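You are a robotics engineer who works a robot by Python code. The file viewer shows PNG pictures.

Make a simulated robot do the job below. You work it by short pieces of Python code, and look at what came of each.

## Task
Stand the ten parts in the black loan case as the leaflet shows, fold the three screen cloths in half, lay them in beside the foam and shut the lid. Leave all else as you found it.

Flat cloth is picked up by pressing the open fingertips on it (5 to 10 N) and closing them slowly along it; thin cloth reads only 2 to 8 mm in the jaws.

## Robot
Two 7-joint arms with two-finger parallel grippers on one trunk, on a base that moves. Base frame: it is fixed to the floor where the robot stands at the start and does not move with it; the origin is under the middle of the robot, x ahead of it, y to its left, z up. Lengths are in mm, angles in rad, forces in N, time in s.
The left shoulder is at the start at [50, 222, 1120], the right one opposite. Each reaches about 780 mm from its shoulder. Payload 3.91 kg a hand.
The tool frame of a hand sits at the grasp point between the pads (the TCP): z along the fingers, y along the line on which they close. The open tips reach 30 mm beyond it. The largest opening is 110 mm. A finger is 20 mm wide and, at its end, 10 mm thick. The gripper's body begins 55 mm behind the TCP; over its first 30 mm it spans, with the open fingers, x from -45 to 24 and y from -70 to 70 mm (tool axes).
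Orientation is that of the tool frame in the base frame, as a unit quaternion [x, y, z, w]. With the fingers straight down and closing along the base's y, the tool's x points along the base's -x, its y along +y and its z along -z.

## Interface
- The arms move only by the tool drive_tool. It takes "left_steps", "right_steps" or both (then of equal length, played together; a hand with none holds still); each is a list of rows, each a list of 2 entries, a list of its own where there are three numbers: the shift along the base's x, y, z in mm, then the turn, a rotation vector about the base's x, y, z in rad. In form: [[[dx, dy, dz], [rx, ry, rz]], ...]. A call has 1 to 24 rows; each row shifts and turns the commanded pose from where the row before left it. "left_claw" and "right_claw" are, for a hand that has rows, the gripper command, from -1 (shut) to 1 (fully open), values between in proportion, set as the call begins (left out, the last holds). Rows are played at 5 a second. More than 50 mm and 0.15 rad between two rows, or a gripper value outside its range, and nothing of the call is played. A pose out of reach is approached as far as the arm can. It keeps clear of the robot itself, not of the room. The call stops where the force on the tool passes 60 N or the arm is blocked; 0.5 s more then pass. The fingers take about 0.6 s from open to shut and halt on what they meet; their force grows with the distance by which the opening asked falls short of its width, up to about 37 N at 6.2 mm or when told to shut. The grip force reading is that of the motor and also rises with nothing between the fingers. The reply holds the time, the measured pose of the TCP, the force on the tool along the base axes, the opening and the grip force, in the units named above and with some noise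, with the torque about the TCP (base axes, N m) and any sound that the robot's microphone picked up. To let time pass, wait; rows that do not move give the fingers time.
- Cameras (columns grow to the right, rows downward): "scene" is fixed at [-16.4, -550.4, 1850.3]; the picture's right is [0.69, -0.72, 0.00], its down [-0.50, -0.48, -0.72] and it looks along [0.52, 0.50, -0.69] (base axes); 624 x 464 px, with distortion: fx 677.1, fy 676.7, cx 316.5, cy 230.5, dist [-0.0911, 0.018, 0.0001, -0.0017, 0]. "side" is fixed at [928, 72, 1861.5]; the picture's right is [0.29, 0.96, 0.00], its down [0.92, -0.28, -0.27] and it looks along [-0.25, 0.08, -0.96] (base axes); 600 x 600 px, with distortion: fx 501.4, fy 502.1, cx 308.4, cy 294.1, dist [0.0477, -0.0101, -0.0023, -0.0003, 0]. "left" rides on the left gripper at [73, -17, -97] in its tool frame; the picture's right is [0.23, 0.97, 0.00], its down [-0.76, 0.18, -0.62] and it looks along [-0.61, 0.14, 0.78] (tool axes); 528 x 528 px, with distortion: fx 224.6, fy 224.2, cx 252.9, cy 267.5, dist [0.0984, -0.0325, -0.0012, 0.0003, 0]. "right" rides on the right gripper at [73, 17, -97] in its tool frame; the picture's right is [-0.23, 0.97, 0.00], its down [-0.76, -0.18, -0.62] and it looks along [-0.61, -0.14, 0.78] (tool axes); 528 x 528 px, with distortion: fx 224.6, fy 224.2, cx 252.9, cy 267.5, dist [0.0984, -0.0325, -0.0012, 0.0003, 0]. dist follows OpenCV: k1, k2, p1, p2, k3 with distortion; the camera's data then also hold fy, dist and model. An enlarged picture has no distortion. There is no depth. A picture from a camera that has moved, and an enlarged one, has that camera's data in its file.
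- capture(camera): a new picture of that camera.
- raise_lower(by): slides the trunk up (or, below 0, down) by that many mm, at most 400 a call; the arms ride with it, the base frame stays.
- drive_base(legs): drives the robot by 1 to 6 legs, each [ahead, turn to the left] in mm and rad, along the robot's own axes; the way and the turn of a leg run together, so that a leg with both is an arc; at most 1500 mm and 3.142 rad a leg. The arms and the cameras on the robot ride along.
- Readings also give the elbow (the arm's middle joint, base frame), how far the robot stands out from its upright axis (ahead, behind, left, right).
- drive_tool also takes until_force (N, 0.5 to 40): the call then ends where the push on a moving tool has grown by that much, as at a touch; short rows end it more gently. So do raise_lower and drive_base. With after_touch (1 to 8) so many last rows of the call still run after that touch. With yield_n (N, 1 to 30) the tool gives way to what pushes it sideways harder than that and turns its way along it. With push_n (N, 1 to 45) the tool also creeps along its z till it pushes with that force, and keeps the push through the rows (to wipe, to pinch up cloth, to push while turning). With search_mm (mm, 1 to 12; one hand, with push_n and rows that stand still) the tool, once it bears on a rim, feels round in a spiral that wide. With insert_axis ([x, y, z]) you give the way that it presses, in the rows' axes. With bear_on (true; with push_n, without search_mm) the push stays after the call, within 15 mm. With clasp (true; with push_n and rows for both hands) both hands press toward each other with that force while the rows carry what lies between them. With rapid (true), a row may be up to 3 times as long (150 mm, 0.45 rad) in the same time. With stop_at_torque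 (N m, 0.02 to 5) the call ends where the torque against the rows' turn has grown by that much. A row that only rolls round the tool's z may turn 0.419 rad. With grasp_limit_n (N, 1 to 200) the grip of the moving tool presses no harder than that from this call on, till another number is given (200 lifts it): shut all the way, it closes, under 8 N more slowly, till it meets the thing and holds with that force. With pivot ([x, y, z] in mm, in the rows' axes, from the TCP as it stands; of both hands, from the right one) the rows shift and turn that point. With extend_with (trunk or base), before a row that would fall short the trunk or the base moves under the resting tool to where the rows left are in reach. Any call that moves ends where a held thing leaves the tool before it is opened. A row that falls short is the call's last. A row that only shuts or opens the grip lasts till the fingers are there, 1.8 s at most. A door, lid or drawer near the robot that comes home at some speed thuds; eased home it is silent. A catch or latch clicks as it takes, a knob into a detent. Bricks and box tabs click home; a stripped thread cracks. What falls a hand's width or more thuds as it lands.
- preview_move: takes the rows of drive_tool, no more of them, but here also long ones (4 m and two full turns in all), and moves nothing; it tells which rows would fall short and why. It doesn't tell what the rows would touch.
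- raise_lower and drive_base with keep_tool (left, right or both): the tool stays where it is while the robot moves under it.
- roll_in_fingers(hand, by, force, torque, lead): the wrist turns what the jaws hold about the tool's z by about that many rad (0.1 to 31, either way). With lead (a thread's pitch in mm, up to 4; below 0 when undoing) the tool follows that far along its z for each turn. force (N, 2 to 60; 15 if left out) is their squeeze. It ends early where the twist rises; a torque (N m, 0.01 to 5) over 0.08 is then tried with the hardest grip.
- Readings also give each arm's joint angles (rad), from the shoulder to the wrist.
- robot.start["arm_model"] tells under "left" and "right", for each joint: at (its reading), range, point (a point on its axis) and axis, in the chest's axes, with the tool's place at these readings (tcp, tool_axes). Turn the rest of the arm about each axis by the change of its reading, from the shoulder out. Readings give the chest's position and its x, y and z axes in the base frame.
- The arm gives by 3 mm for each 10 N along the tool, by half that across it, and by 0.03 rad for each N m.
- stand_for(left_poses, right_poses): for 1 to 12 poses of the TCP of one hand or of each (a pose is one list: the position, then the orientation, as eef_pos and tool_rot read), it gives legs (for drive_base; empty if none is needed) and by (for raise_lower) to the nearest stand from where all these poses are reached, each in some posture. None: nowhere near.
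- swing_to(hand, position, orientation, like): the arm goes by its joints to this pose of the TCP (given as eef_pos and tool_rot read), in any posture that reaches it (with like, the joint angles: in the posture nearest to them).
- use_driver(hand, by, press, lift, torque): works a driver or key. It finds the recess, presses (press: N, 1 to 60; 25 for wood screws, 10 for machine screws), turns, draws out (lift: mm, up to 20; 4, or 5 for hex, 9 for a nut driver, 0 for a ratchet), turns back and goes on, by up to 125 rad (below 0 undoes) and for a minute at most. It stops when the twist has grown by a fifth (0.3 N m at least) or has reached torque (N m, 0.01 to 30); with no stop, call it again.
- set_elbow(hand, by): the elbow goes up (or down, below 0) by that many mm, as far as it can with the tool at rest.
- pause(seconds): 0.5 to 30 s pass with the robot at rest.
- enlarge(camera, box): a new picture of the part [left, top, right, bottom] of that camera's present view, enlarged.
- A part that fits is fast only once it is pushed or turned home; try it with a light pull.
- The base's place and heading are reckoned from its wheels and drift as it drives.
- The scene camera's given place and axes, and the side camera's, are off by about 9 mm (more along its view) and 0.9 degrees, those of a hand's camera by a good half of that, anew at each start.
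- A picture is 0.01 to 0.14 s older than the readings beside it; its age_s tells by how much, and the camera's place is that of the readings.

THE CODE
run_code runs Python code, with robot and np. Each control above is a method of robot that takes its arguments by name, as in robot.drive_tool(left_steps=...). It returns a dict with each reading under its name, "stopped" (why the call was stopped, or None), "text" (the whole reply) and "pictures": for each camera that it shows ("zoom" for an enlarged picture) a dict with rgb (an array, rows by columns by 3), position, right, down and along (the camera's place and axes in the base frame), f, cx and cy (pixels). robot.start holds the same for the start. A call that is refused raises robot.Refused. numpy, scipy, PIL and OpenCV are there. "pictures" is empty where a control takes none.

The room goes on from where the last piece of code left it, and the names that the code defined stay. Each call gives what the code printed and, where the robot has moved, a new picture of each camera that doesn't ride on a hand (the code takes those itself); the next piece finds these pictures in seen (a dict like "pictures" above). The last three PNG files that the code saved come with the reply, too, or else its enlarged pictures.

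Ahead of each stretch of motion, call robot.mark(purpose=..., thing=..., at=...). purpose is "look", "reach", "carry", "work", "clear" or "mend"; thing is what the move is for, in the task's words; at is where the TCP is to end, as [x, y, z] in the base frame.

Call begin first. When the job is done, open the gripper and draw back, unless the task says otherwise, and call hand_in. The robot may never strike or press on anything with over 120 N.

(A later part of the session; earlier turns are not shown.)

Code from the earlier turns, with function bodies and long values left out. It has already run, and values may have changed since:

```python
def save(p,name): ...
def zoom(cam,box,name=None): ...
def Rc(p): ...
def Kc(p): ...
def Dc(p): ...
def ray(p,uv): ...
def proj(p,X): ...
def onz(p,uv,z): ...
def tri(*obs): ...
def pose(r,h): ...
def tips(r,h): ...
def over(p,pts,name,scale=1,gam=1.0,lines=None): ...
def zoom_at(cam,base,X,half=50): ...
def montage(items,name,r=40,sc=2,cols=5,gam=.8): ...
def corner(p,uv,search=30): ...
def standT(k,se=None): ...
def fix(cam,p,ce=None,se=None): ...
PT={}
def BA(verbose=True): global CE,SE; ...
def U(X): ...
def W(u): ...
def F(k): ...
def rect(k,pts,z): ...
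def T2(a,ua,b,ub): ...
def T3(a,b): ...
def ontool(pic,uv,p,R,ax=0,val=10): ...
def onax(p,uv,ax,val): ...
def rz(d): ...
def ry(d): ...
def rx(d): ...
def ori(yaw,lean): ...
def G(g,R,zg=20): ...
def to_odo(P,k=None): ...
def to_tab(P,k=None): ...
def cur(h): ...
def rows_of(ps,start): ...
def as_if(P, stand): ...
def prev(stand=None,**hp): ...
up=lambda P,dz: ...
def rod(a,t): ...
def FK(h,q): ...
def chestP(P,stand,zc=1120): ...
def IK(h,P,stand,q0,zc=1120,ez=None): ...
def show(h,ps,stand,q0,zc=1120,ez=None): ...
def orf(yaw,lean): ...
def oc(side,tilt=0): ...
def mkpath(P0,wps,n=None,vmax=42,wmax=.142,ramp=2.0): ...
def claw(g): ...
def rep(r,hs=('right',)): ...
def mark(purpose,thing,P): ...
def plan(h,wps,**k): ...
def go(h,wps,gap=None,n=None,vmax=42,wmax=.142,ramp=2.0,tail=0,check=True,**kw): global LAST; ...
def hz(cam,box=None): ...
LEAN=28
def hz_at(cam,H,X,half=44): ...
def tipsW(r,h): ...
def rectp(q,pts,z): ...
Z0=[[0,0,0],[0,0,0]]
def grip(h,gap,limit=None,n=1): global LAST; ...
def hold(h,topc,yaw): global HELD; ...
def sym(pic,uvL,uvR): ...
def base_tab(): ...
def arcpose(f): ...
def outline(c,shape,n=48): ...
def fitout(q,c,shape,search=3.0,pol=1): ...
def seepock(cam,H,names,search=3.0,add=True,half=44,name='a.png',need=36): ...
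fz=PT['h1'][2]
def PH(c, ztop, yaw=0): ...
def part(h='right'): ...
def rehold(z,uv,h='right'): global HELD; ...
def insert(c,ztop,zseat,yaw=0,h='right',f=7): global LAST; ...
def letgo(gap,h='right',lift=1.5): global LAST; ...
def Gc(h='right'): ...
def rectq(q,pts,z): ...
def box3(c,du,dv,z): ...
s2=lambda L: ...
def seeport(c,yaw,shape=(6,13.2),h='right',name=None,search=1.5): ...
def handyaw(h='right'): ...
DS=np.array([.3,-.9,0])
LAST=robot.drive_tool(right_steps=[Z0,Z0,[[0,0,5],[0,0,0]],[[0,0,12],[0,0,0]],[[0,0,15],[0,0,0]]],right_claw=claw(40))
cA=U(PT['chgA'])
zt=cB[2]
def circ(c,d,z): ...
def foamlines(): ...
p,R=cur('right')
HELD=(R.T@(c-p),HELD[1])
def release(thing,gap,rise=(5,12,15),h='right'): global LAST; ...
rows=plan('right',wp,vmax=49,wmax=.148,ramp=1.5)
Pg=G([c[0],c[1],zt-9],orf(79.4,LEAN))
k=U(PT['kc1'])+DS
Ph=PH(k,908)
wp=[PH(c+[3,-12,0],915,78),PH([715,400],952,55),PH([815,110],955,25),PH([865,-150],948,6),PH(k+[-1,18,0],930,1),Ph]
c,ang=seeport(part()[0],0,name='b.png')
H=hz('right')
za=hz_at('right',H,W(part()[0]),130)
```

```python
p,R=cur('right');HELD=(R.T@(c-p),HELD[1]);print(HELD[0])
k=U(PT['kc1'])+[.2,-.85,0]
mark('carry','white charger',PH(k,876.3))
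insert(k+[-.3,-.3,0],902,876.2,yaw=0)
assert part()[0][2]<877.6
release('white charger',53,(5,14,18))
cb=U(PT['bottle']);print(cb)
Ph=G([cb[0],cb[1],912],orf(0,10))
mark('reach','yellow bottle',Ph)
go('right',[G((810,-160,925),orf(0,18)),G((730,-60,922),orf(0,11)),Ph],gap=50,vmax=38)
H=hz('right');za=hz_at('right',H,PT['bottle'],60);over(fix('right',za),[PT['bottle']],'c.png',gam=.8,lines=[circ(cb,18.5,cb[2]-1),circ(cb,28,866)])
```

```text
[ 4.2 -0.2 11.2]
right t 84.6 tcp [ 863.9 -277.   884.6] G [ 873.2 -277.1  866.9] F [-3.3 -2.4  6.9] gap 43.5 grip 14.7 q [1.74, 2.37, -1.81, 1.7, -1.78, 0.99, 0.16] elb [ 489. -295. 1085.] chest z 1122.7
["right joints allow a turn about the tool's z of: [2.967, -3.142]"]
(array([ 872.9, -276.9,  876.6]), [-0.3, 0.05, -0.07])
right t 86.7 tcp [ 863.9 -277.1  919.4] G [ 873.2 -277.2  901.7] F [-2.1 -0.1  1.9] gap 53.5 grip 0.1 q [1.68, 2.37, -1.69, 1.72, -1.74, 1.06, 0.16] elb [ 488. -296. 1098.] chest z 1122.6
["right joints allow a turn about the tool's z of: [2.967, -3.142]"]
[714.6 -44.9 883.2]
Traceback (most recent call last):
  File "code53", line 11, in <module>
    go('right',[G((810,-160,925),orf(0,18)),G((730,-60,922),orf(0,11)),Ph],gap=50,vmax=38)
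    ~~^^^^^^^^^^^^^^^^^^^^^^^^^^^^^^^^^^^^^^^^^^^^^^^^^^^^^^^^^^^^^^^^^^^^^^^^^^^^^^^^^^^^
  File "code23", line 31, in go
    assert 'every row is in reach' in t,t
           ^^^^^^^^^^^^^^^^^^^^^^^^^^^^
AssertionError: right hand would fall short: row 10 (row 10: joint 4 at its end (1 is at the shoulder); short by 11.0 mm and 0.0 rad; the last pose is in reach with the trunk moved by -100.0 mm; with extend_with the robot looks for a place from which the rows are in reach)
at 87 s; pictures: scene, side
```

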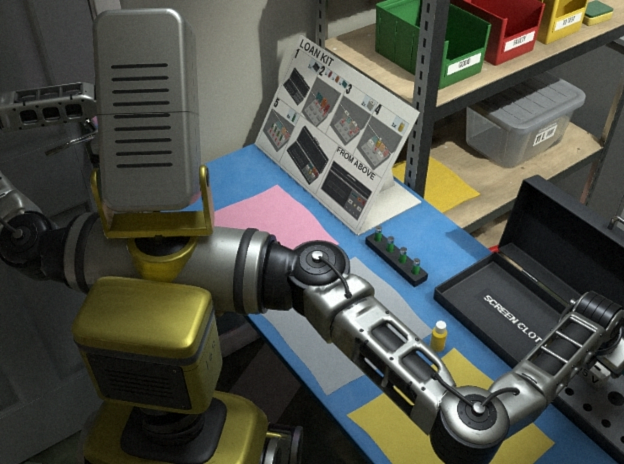

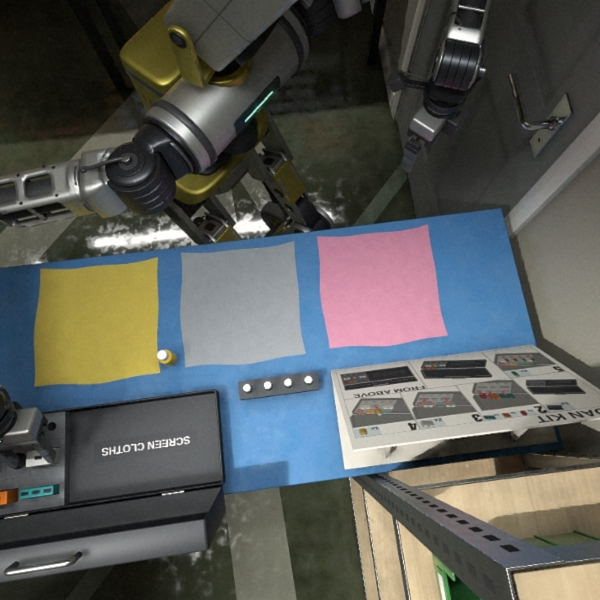

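```python
Ph=G([cb[0],cb[1],912],orf(-25,0))
wp=[G((815,-160,925),orf(-10,14)),G((735,-62,924),orf(-22,2)),Ph]
t=robot.preview_move(right_steps=rows_of([to_odo(P) for P in mkpath(cur('right'),wp)+[G([cb[0],cb[1],860],orf(-25,0)),G([cb[0]+5,cb[1]-10,915],orf(-25,0)),G([800,-200,935],orf(-45,0)),G([872.8,-330,925],orf(-60,0)),G([872.8,-330,864],orf(-60,0))]],pose(LAST,'right')))['text'];print(t)
assert 'every row' in t
mark('reach','yellow bottle',Ph)
go('right',wp,gap=50,vmax=38)
H=hz('right');za=hz_at('right',H,W(cb-[0,0,15]),70);over(fix('right',za),[PT['bottle']],'c.png',gam=.8,scale=2,lines=[circ(cb,18.5,cb[2]-1),circ(cb,28,866),circ(cb,28,820)])
```

```text
every row is in reach
right t 89.2 tcp [714.3 -45.1 932.7] G [714.4 -45.2 912.7] F [-2.7  0.8  3.2] gap 50.5 grip 0.1 q [1.54, 2.14, -1.55, 2.41, -1.57, 1.55, 1.49] elb [ 555. -286. 1128.] chest z 1122.9
["right joints allow a turn about the tool's z of: [1.396, -4.363]"]
at 89 s; pictures: scene, side, c.png
```

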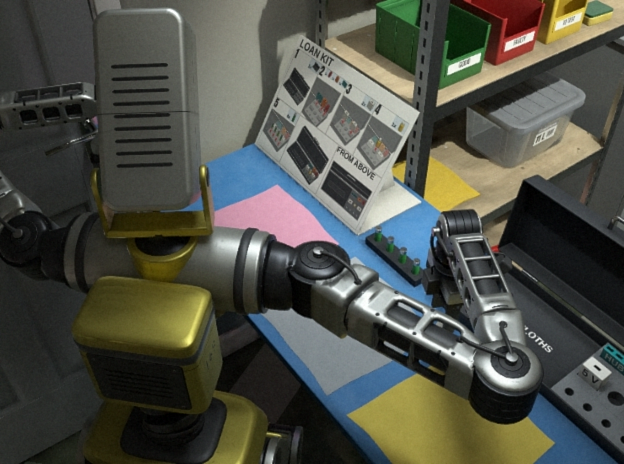

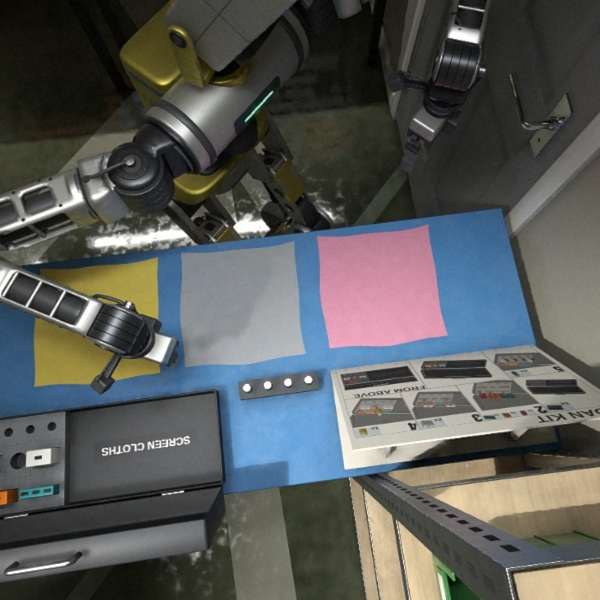

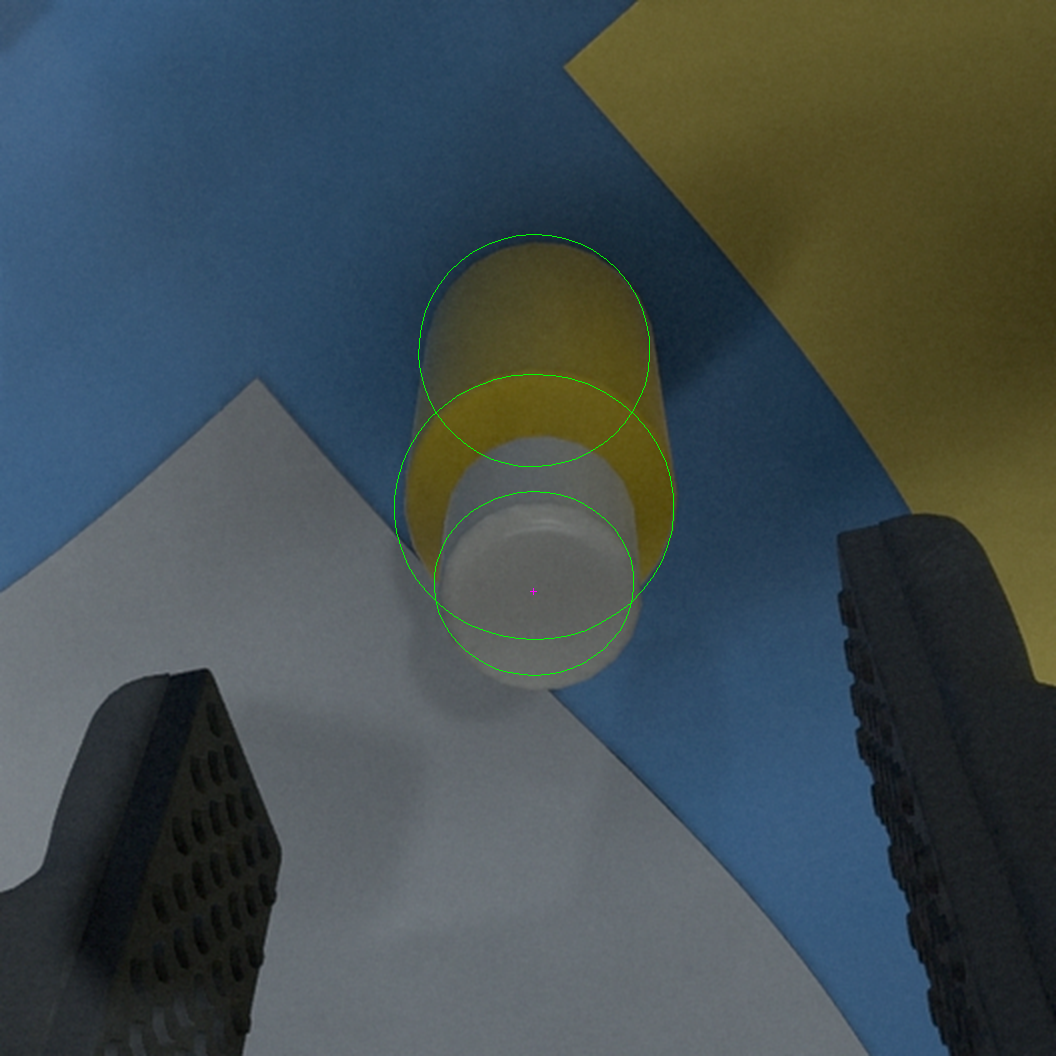

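```python
qz=fix('right',za)
for n,uv in (('y3',(564,67)),('g4',(258,378))): print(n,U(onz(qz,s2([uv])[0],PT[n][2]))-U(PT[n]))
c=U(onz(qz,s2([(541,596)])[0],882.2));print(c-cb)
zt=cb[2]
Pg=G([c[0],c[1],860],orf(-25,0))
mark('reach','yellow bottle',Pg)
go('right',[Pg],vmax=18)
grip('right',0,limit=12)
hold('right',[c[0],c[1],zt],0)
H=hz('right');za=hz_at('right',H,W(c-[0,0,25]),90);over(fix('right',za),None,'c.png',gam=.7,scale=2,lines=[circ(c,18.5,cb[2]-1),circ(c,27.5,866),circ(c,27.5,820)])
```

```text
y3 [-1.1  0.1  0. ]
g4 [-1.2  0.1  0. ]
[-1.2  0.1 -1. ]
right t 90.7 tcp [713.7 -44.6 879.4] G [713.7 -44.5 859.4] F [-3.3 -0.2  2.1] gap 50.5 grip 0.0 q [1.51, 2.11, -1.77, 2.39, -1.73, 1.37, 1.51] elb [ 562. -284. 1129.] chest z 1124.7
["right joints allow a turn about the tool's z of: [1.396, -4.538]"]
right t 92.9 tcp [713.6 -44.5 879.7] G [713.6 -44.4 859.7] F [-3.2  0.1  1.9] gap 26.8 grip 11.4 q [1.51, 2.11, -1.77, 2.39, -1.73, 1.37, 1.51] elb [ 562. -284. 1129.] chest z 1124.7
["right joints allow a turn about the tool's z of: [1.396, -4.538]"]
in hand [-0.1  0.3 -3.5]
at 93 s; pictures: scene, side, c.png
```

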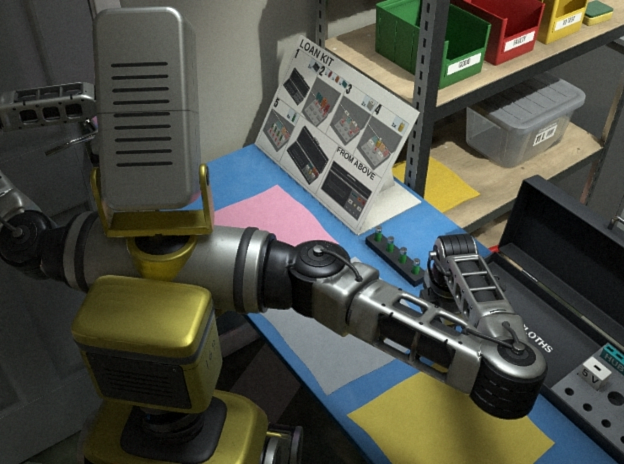

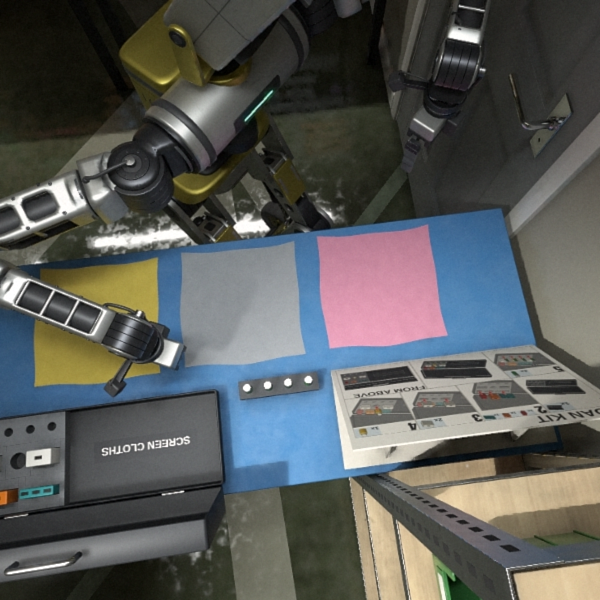

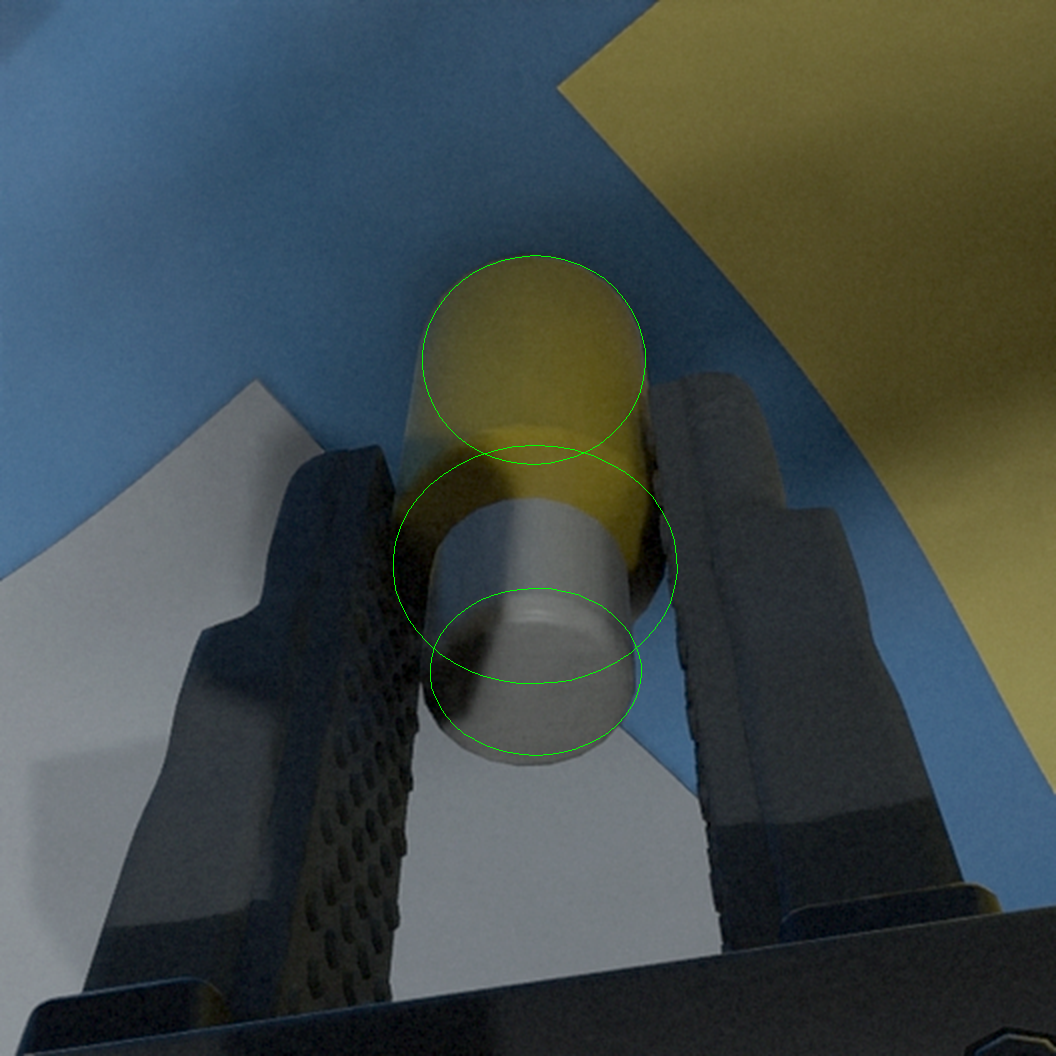

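```python
k=U(PT['hb'])+DS;Ph=PH(k,917,-35)
mark('carry','yellow bottle',Ph)
go('right',[PH(c+[5,-8,0],928,0),PH([770,-160],955,-14),PH([855,-315],952,-33),Ph],vmax=38);print(part())
H=hz('right');pp=part()[0];za=hz_at('right',H,W(pp-[0,0,50]),100)
over(fix('right',za),None,'c.png',gam=.7,scale=2,lines=foamlines()+[circ(pp,18.5,pp[2]-1),circ(pp,27.5,pp[2]-63.2)])
seepock('right',H,['h4','h3','hb'],add=False)
```

```text
right t 95.9 tcp [ 873.5 -330.7  913.4] G [ 873.5 -330.7  893.4] F [-2.6  0.2  2.8] gap 26.8 grip 10.5 q [1.57, 2.01, -1.64, 1.09, -1.54, 1.51, 0.91] elb [ 591. -273. 1121.] chest z 1122.7
["right joints allow a turn about the tool's z of: [2.094, -3.84]"]
(array([ 873.2, -330.8,  916.9]), [-0.29, 0.01, -34.97])
h4 d [-0.29, -0.08] size [16.5] inl 48
h3 d [-0.24, -0.05] size [16.46] inl 48
hb d [0.08, 0.02] size [30.13] inl 34
at 96 s; pictures: scene, side, c.png, a.png
```

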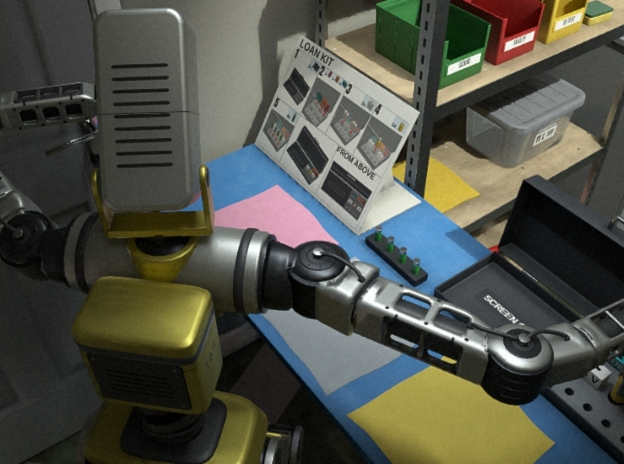

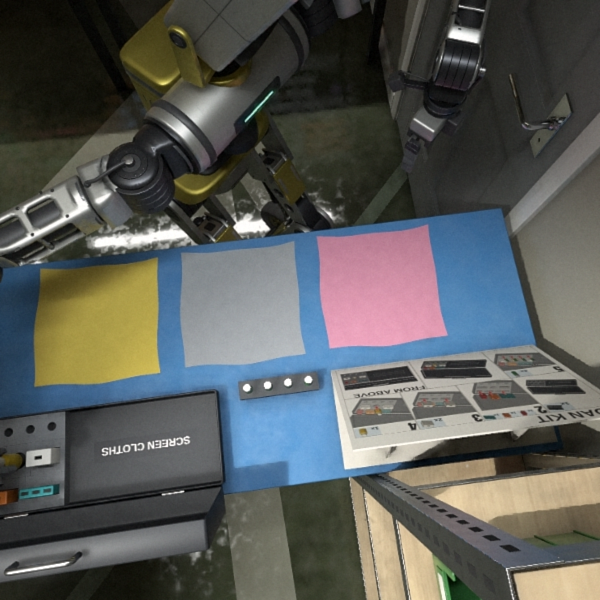

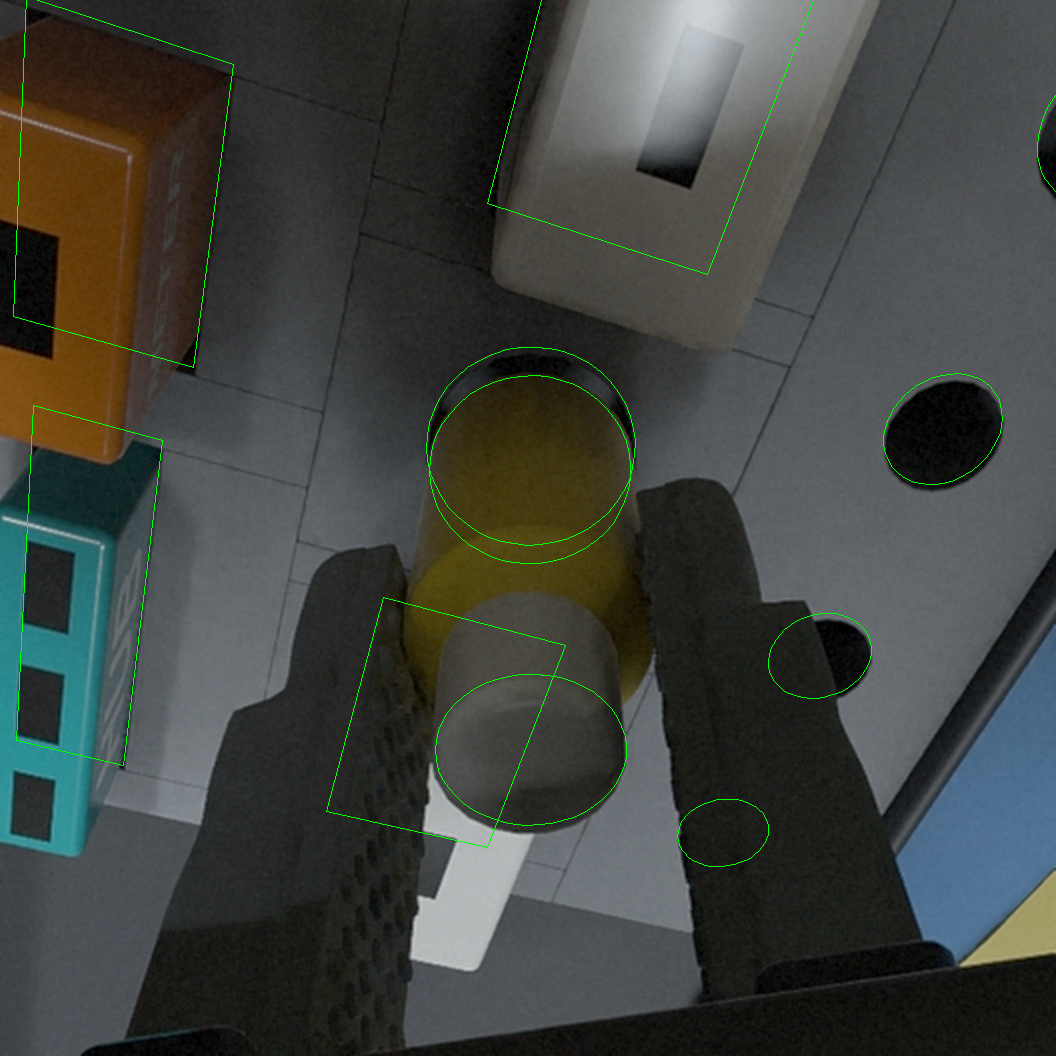

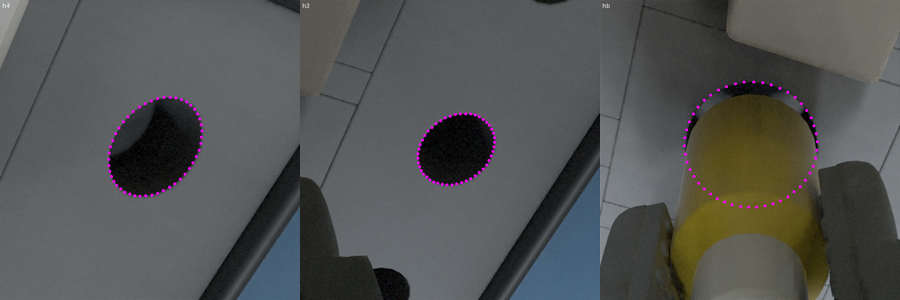

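```python
k=U(PT['hb'])+[-.2,-.05,0]
mark('carry','yellow bottle',PH(k,887,-35))
insert(k+[-.3,-.3,0],912,887,yaw=-35)
```

```text
right t 97.8 tcp [ 872.1 -327.9  883.8] G [ 872.3 -327.7  863.8] F [-1.8  0.6  4. ] gap 26.8 grip 10.9 q [1.6, 2.01, -1.76, 1.1, -1.5, 1.41, 0.92] elb [ 591. -273. 1116.] chest z 1122.8
["right joints allow a turn about the tool's z of: [2.094, -3.84]"]
(array([ 871.8, -328. ,  887.3]), [0.23, -0.42, -34.97])
at 98 s; pictures: scene, side
```

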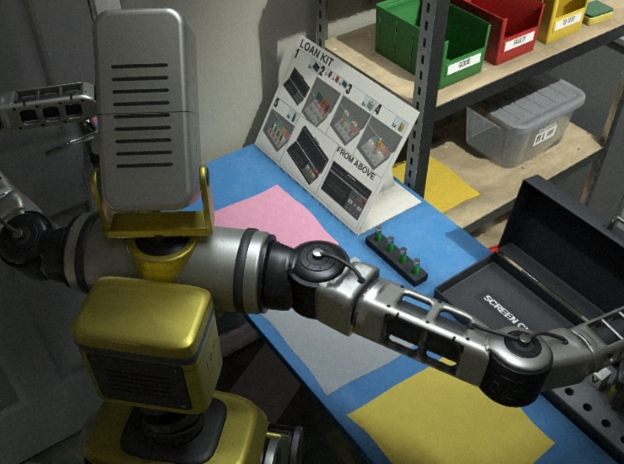

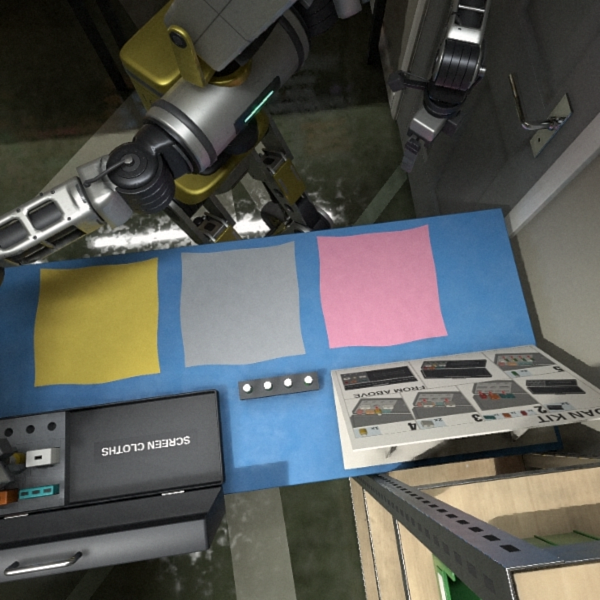

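```python
release('yellow bottle',34,(6,18,22))
LC=12
def tocell(n,first=False):
    global cb,za
    cb=U(PT[n]);g,R=Gc()
    Ph=G([cb[0],cb[1],898],orf(0,LC))
    wp=([G((835,-170,925),orf(-35,5))] if first else [G((815,g[1]+90,918),orf(0,LC))])+[G((800,cb[1]-55,918),orf(0,LC)),Ph]
    mark('reach','green cell',Ph)
    go('right',wp,gap=30,vmax=44)
    H=hz('right');za=hz_at('right',H,W(cb-[0,0,10]),44);over(fix('right',za),[PT[n]],'c.png',gam=.8,lines=[circ(cb,14,cb[2]-.5),circ(cb,16.4,838)])
    print(proj(fix('right',za),W(cb-[0,0,.5])))
tocell('b4',True)
```

```text
right t 99.6 tcp [ 872.  -328.8  928.6] G [ 872.  -328.6  908.6] F [-1.5  0.4 -0.9] gap 33.8 grip 0.0 q [1.55, 2.02, -1.58, 1.1, -1.54, 1.55, 0.92] elb [ 589. -273. 1124.] chest z 1122.0
["right joints allow a turn about the tool's z of: [2.094, -3.84]"]
right t 102.5 tcp [792.9 112.2 917.1] G [797.  112.2 897.5] F [-2.6  0.7  2.3] gap 30.8 grip 0.1 q [1.46, 1.47, -1.53, 2.19, -1.83, 1.51, 1.52] elb [ 714. -173. 1119.] chest z 1123.7
["right joints allow a turn about the tool's z of: [1.396, -4.538]"]
[262.5 287.5]
at 103 s; pictures: scene, side, c.png
```

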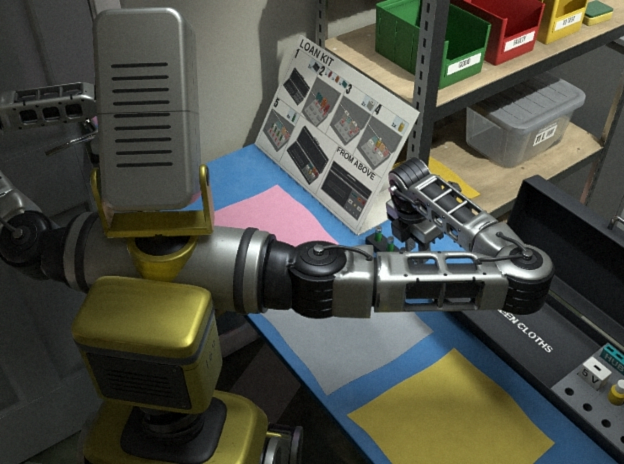

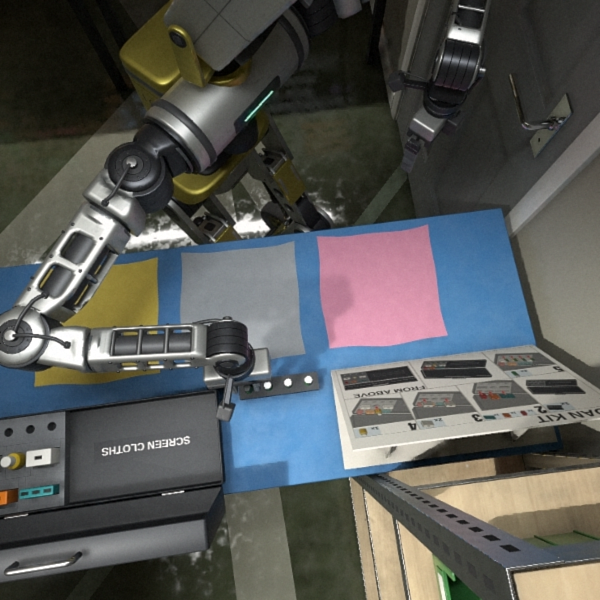

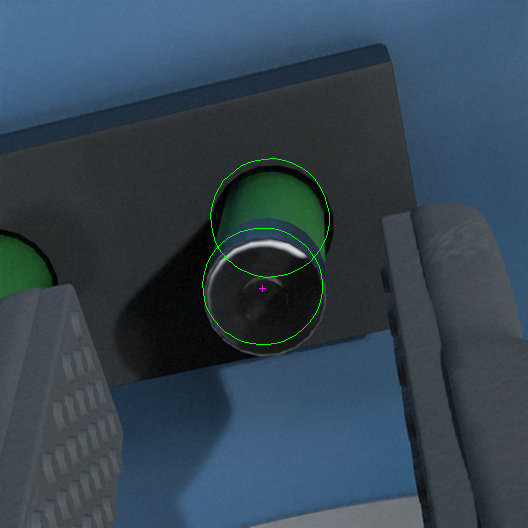

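```python
def takecell(uv,hole):
    global c,za,pp,H
    c=U(onz(fix('right',za),uv,cb[2]-.5));c[2]=cb[2];print('seen',c,c-cb)
    Pg=G([c[0],c[1],c[2]-9],orf(0,LC));mark('reach','green cell',Pg)
    go('right',[Pg],vmax=15);grip('right',0,limit=14)
    assert 11<LAST['right_finger_gap']<15
    hold('right',c,0);HELD[0][1]=0
    k=U(PT[hole])+[-.2,-.7,0];Ph=PH(k,902);pp=part()[0]
    mark('carry','green cell',Ph)
    go('right',[PH(pp,884),PH(pp+[0,-2,0],900),PH([803,pp[1]-55],926),PH([815,k[1]+70],928),Ph],vmax=38,ramp=3);print(part())
    H=hz('right');pp=part()[0];za=hz_at('right',H,W(pp-[0,0,30]),50)
    over(fix('right',za),None,'c.png',gam=.7,scale=2,lines=[circ(U(PT[hole])+DS,16.4,fz),circ(pp,14,pp[2]-.5),circ(pp,14,pp[2]-49.5)])
    print('top',proj(fix('right',za),W(pp-[0,0,.5]))*2+.5)
    return seepock('right',H,['h1','h2','h3','h4'],add=False)
o_=takecell((265.5,298),'h4')
```

```text
seen [796.3 110.9 871.2] [-1.3 -0.1  0. ]
right t 103.8 tcp [793.1 110.5 882.7] G [797.3 110.5 863.1] F [-2.6  0.2  3.3] gap 30.8 grip 0.0 q [1.38, 1.47, -1.58, 2.17, -1.91, 1.41, 1.54] elb [ 715. -172. 1114.] chest z 1123.7
["right joints allow a turn about the tool's z of: [1.396, -4.538]"]
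right t 105.7 tcp [792.6 109.9 882.7] G [796.8 109.9 863.1] F [-2.1  0.5  1.9] gap 13.8 grip 11.2 q [1.38, 1.47, -1.58, 2.18, -1.91, 1.41, 1.54] elb [ 714. -173. 1114.] chest z 1123.7
["right joints allow a turn about the tool's z of: [1.396, -4.538]"]
in hand [ 1.2 -1.  12. ]
right t 109.8 tcp [ 813.5 -389.6  912.7] G [ 817.7 -389.6  893.2] F [-2.7  2.   0.5] gap 13.8 grip 10.5 q [1.64, 2.33, -1.65, 1.28, -1.56, 1.32, -0.27] elb [ 500. -296. 1110.] chest z 1125.1
["right joints allow a turn about the tool's z of: [3.316, -2.618]"]
(array([ 817.1, -389.6,  901.2]), [-0.23, -0.25, 0.2])
top [516.1 694.2]
h1 d [-0.42, -0.7] size [16.39] inl 48
h2 d [-0.39, -0.78] size [16.39] inl 48
h3 d [-0.38, -0.89] size [16.43] inl 48
h4 d [-0.22, -0.26] size [15.63] inl 27
at 110 s; pictures: scene, side, c.png, a.png
```

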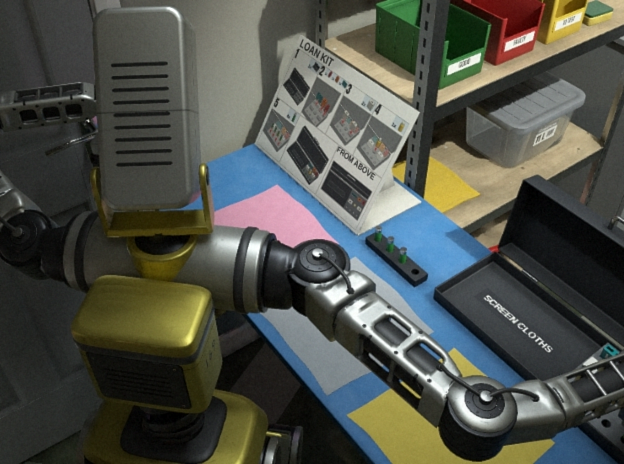

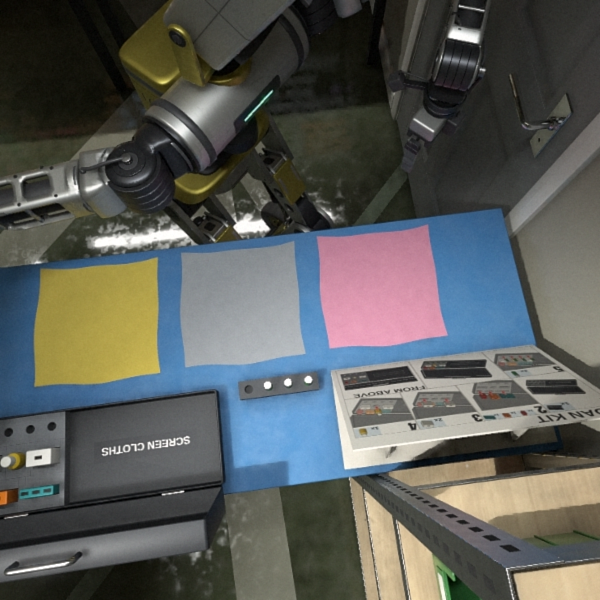

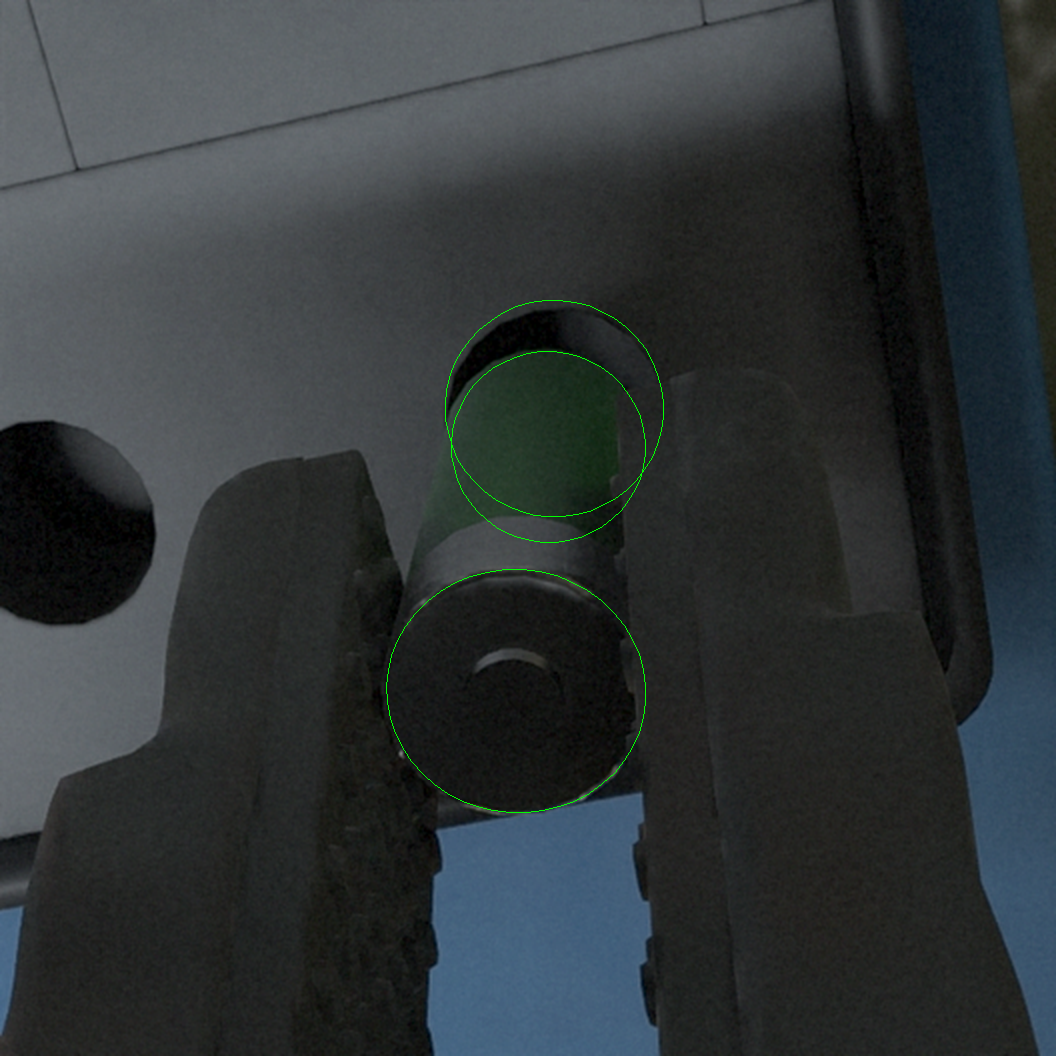

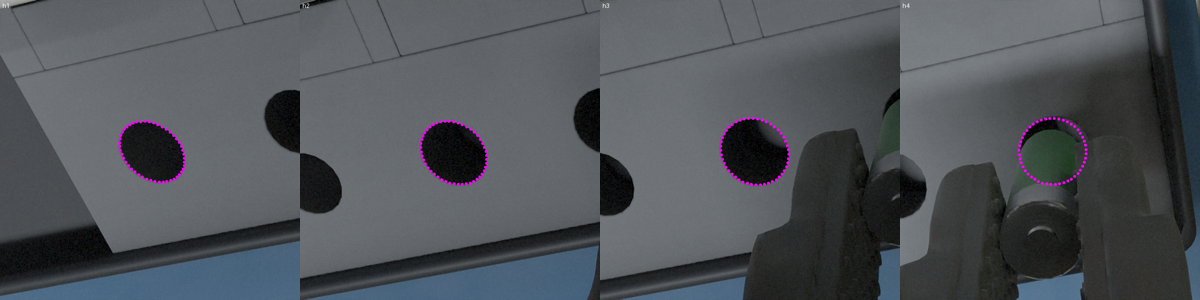

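```python
def putcell(hole,d):
    k=U(PT[hole])+[d[0],d[1],0]
    mark('carry','green cell',PH(k,872.5))
    insert(k,897,872.6,f=6)
    assert part()[0][2]<874.5
    release('green cell',24,(5,13,16))
putcell('h4',(-.7,-1.4))
H=hz('right');z=hz_at('right',H,PT['h4'],100);over(fix('right',z),None,'a.png',gam=.7)
tocell('b3')
```

```text
right t 111.7 tcp [ 813.6 -390.3  883.9] G [ 817.7 -390.2  864.3] F [-2.1  0.   2. ] gap 13.8 grip 10.9 q [1.68, 2.31, -1.74, 1.25, -1.55, 1.27, -0.29] elb [ 504. -295. 1101.] chest z 1125.1
["right joints allow a turn about the tool's z of: [3.316, -2.618]"]
(array([ 817.2, -390.2,  872.4]), [0.07, 0.25, 0.25])
right t 113.7 tcp [ 813.  -389.9  917.4] G [ 817.1 -389.8  897.8] F [-2.3 -1.1  0.6] gap 23.8 grip 0.0 q [1.63, 2.32, -1.63, 1.27, -1.54, 1.35, -0.28] elb [ 501. -296. 1112.] chest z 1123.3
["right joints allow a turn about the tool's z of: [3.316, -2.618]"]
right t 117.1 tcp [793.5 150.7 917.1] G [797.6 150.7 897.5] F [-1.5  0.   1.7] gap 29.8 grip 0.0 q [1.44, 1.33, -1.49, 2.12, -1.84, 1.55, 1.59] elb [ 736. -137. 1113.] chest z 1123.6
["right joints allow a turn about the tool's z of: [1.396, -4.538]"]
[262.9 285.2]
at 117 s; pictures: scene, side, a.png, c.png
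```

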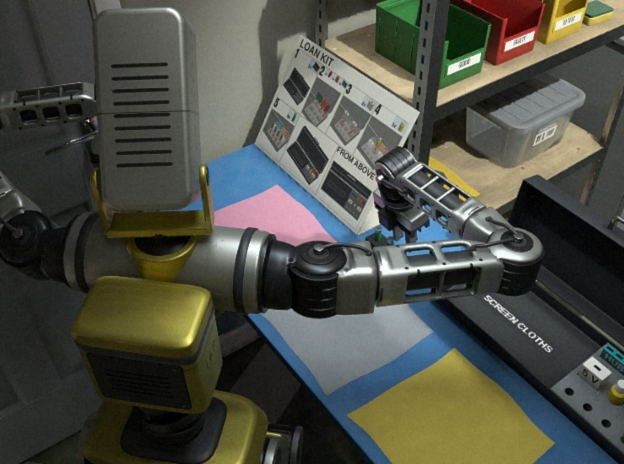

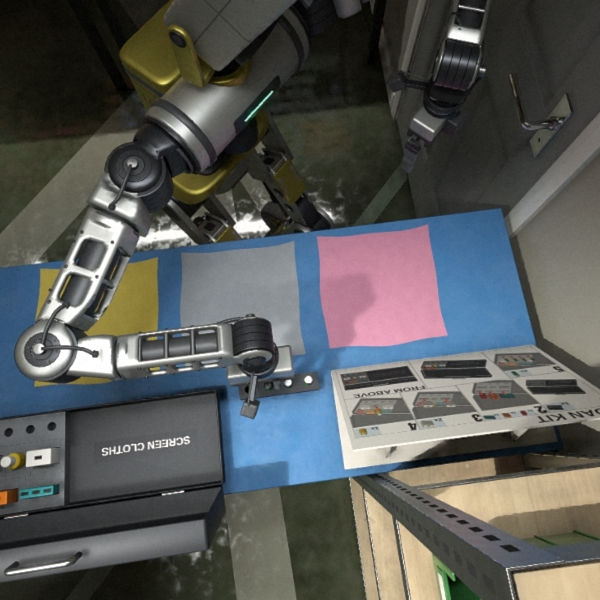

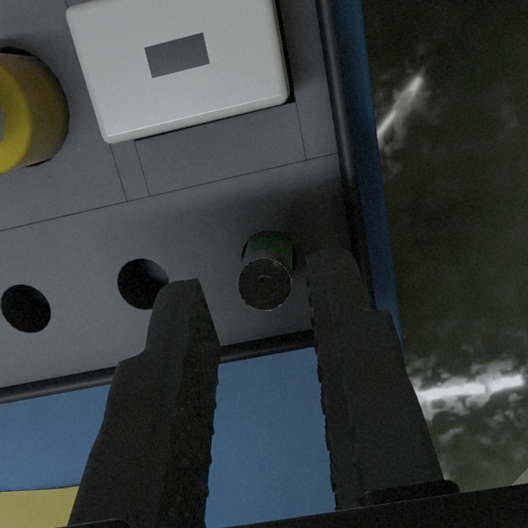

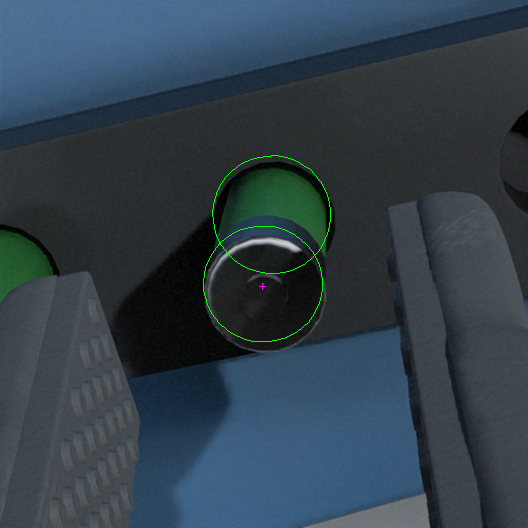

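```python
o_=takecell((265.5,294.5),'h3')
```

```text
seen [796.4 150.8 871.2] [-1.2 -0.   0. ]
right t 118.6 tcp [792.8 150.3 882.4] G [797.  150.3 862.8] F [-1.4  0.3  2. ] gap 29.8 grip 0.1 q [1.36, 1.32, -1.53, 2.11, -1.92, 1.46, 1.61] elb [ 736. -136. 1105.] chest z 1123.6
["right joints allow a turn about the tool's z of: [1.396, -4.538]"]
right t 120.3 tcp [792.5 150.5 882.2] G [796.7 150.6 862.6] F [-2.5 -0.3  2.2] gap 13.8 grip 11.1 q [1.36, 1.32, -1.53, 2.11, -1.92, 1.46, 1.6] elb [ 736. -136. 1104.] chest z 1123.6
["right joints allow a turn about the tool's z of: [1.396, -4.538]"]
in hand [ 1.5 -0.3 11.6]
right t 124.3 tcp [ 813.7 -350.   912.8] G [ 817.9 -349.9  893.2] F [-0.7  0.6  3.5] gap 13.8 grip 10.9 q [1.6, 2.36, -1.65, 1.45, -1.56, 1.3, -0.12] elb [ 490. -297. 1116.] chest z 1123.8
["right joints allow a turn about the tool's z of: [3.142, -2.793]"]
(array([ 817.6, -349.9,  901.8]), [0.28, 0.02, -0.43])
top [508.2 696.2]
h1 d [-0.13, -0.82] size [16.35] inl 48
h2 d [-0.07, -0.84] size [16.39] inl 48
h3 d [-0.16, 0.66] size [14.25] inl 29
h4 d [-0.06, -0.61] size [16.79] inl 35
at 124 s; pictures: scene, side, c.png, a.png
```

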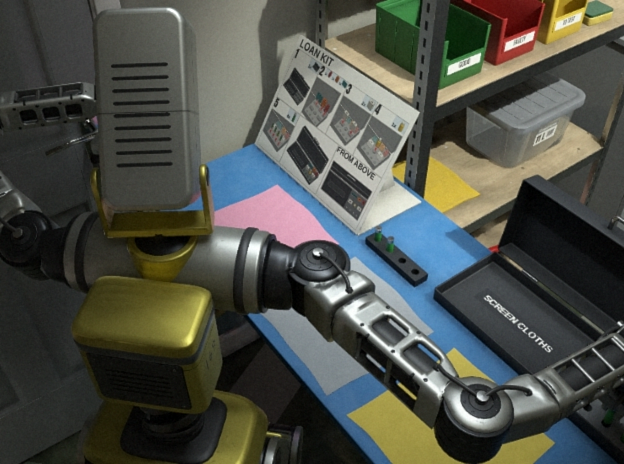

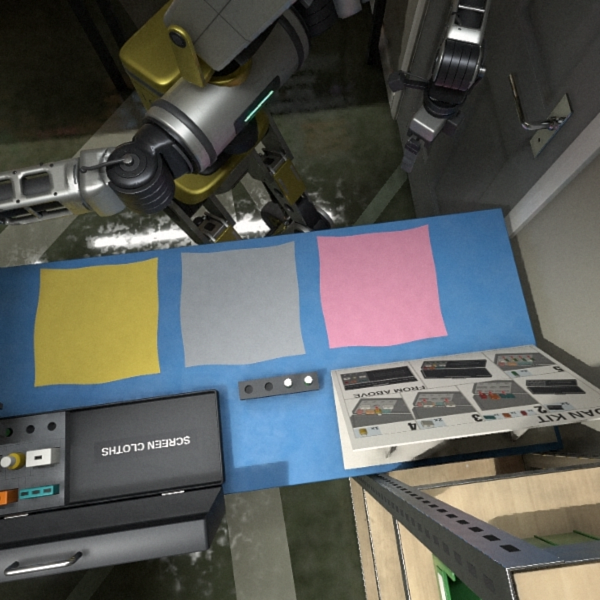

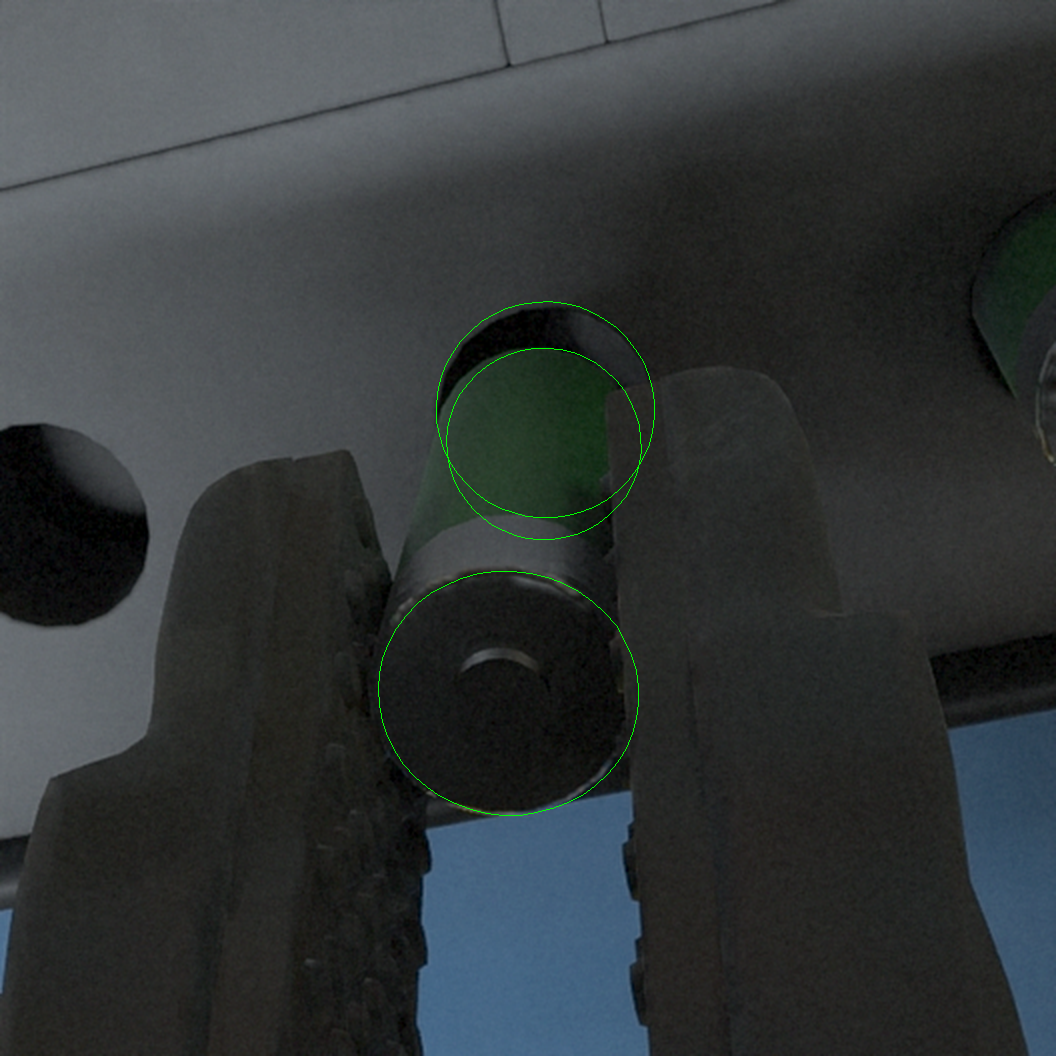

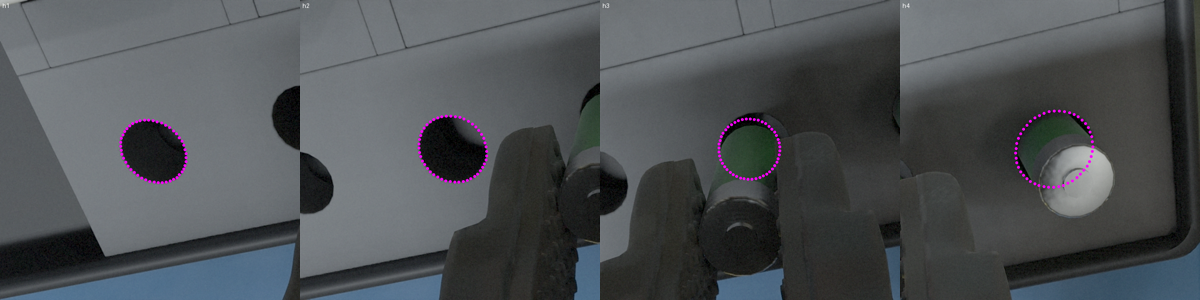

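```python
putcell('h3',(-.45,-1.4))
tocell('b2')
```

```text
right t 126.2 tcp [ 812.7 -350.   883.2] G [ 816.9 -350.2  863.7] F [-2.2  0.1  2.2] gap 13.8 grip 10.9 q [1.65, 2.36, -1.74, 1.45, -1.6, 1.24, -0.12] elb [ 491. -297. 1104.] chest z 1123.6
["right joints allow a turn about the tool's z of: [3.142, -2.793]"]
(array([ 816.6, -350.1,  872.2]), [-0.45, -0.15, -0.05])
right t 127.9 tcp [ 812.9 -349.8  917.3] G [ 817.2 -349.9  897.8] F [-3.9  0.1  0.3] gap 23.8 grip 0.1 q [1.59, 2.36, -1.64, 1.47, -1.56, 1.31, -0.12] elb [ 489. -297. 1119.] chest z 1123.6
["right joints allow a turn about the tool's z of: [3.142, -2.793]"]
right t 131.3 tcp [793.2 191.  917.4] G [797.3 191.1 897.8] F [-3.4 -1.5  3.3] gap 29.8 grip 0.1 q [1.49, 1.19, -1.54, 2.04, -1.83, 1.55, 1.64] elb [ 753.  -99. 1112.] chest z 1122.2
["right joints allow a turn about the tool's z of: [1.396, -4.538]"]
[262.  286.5]
at 131 s; pictures: scene, side, c.png
```

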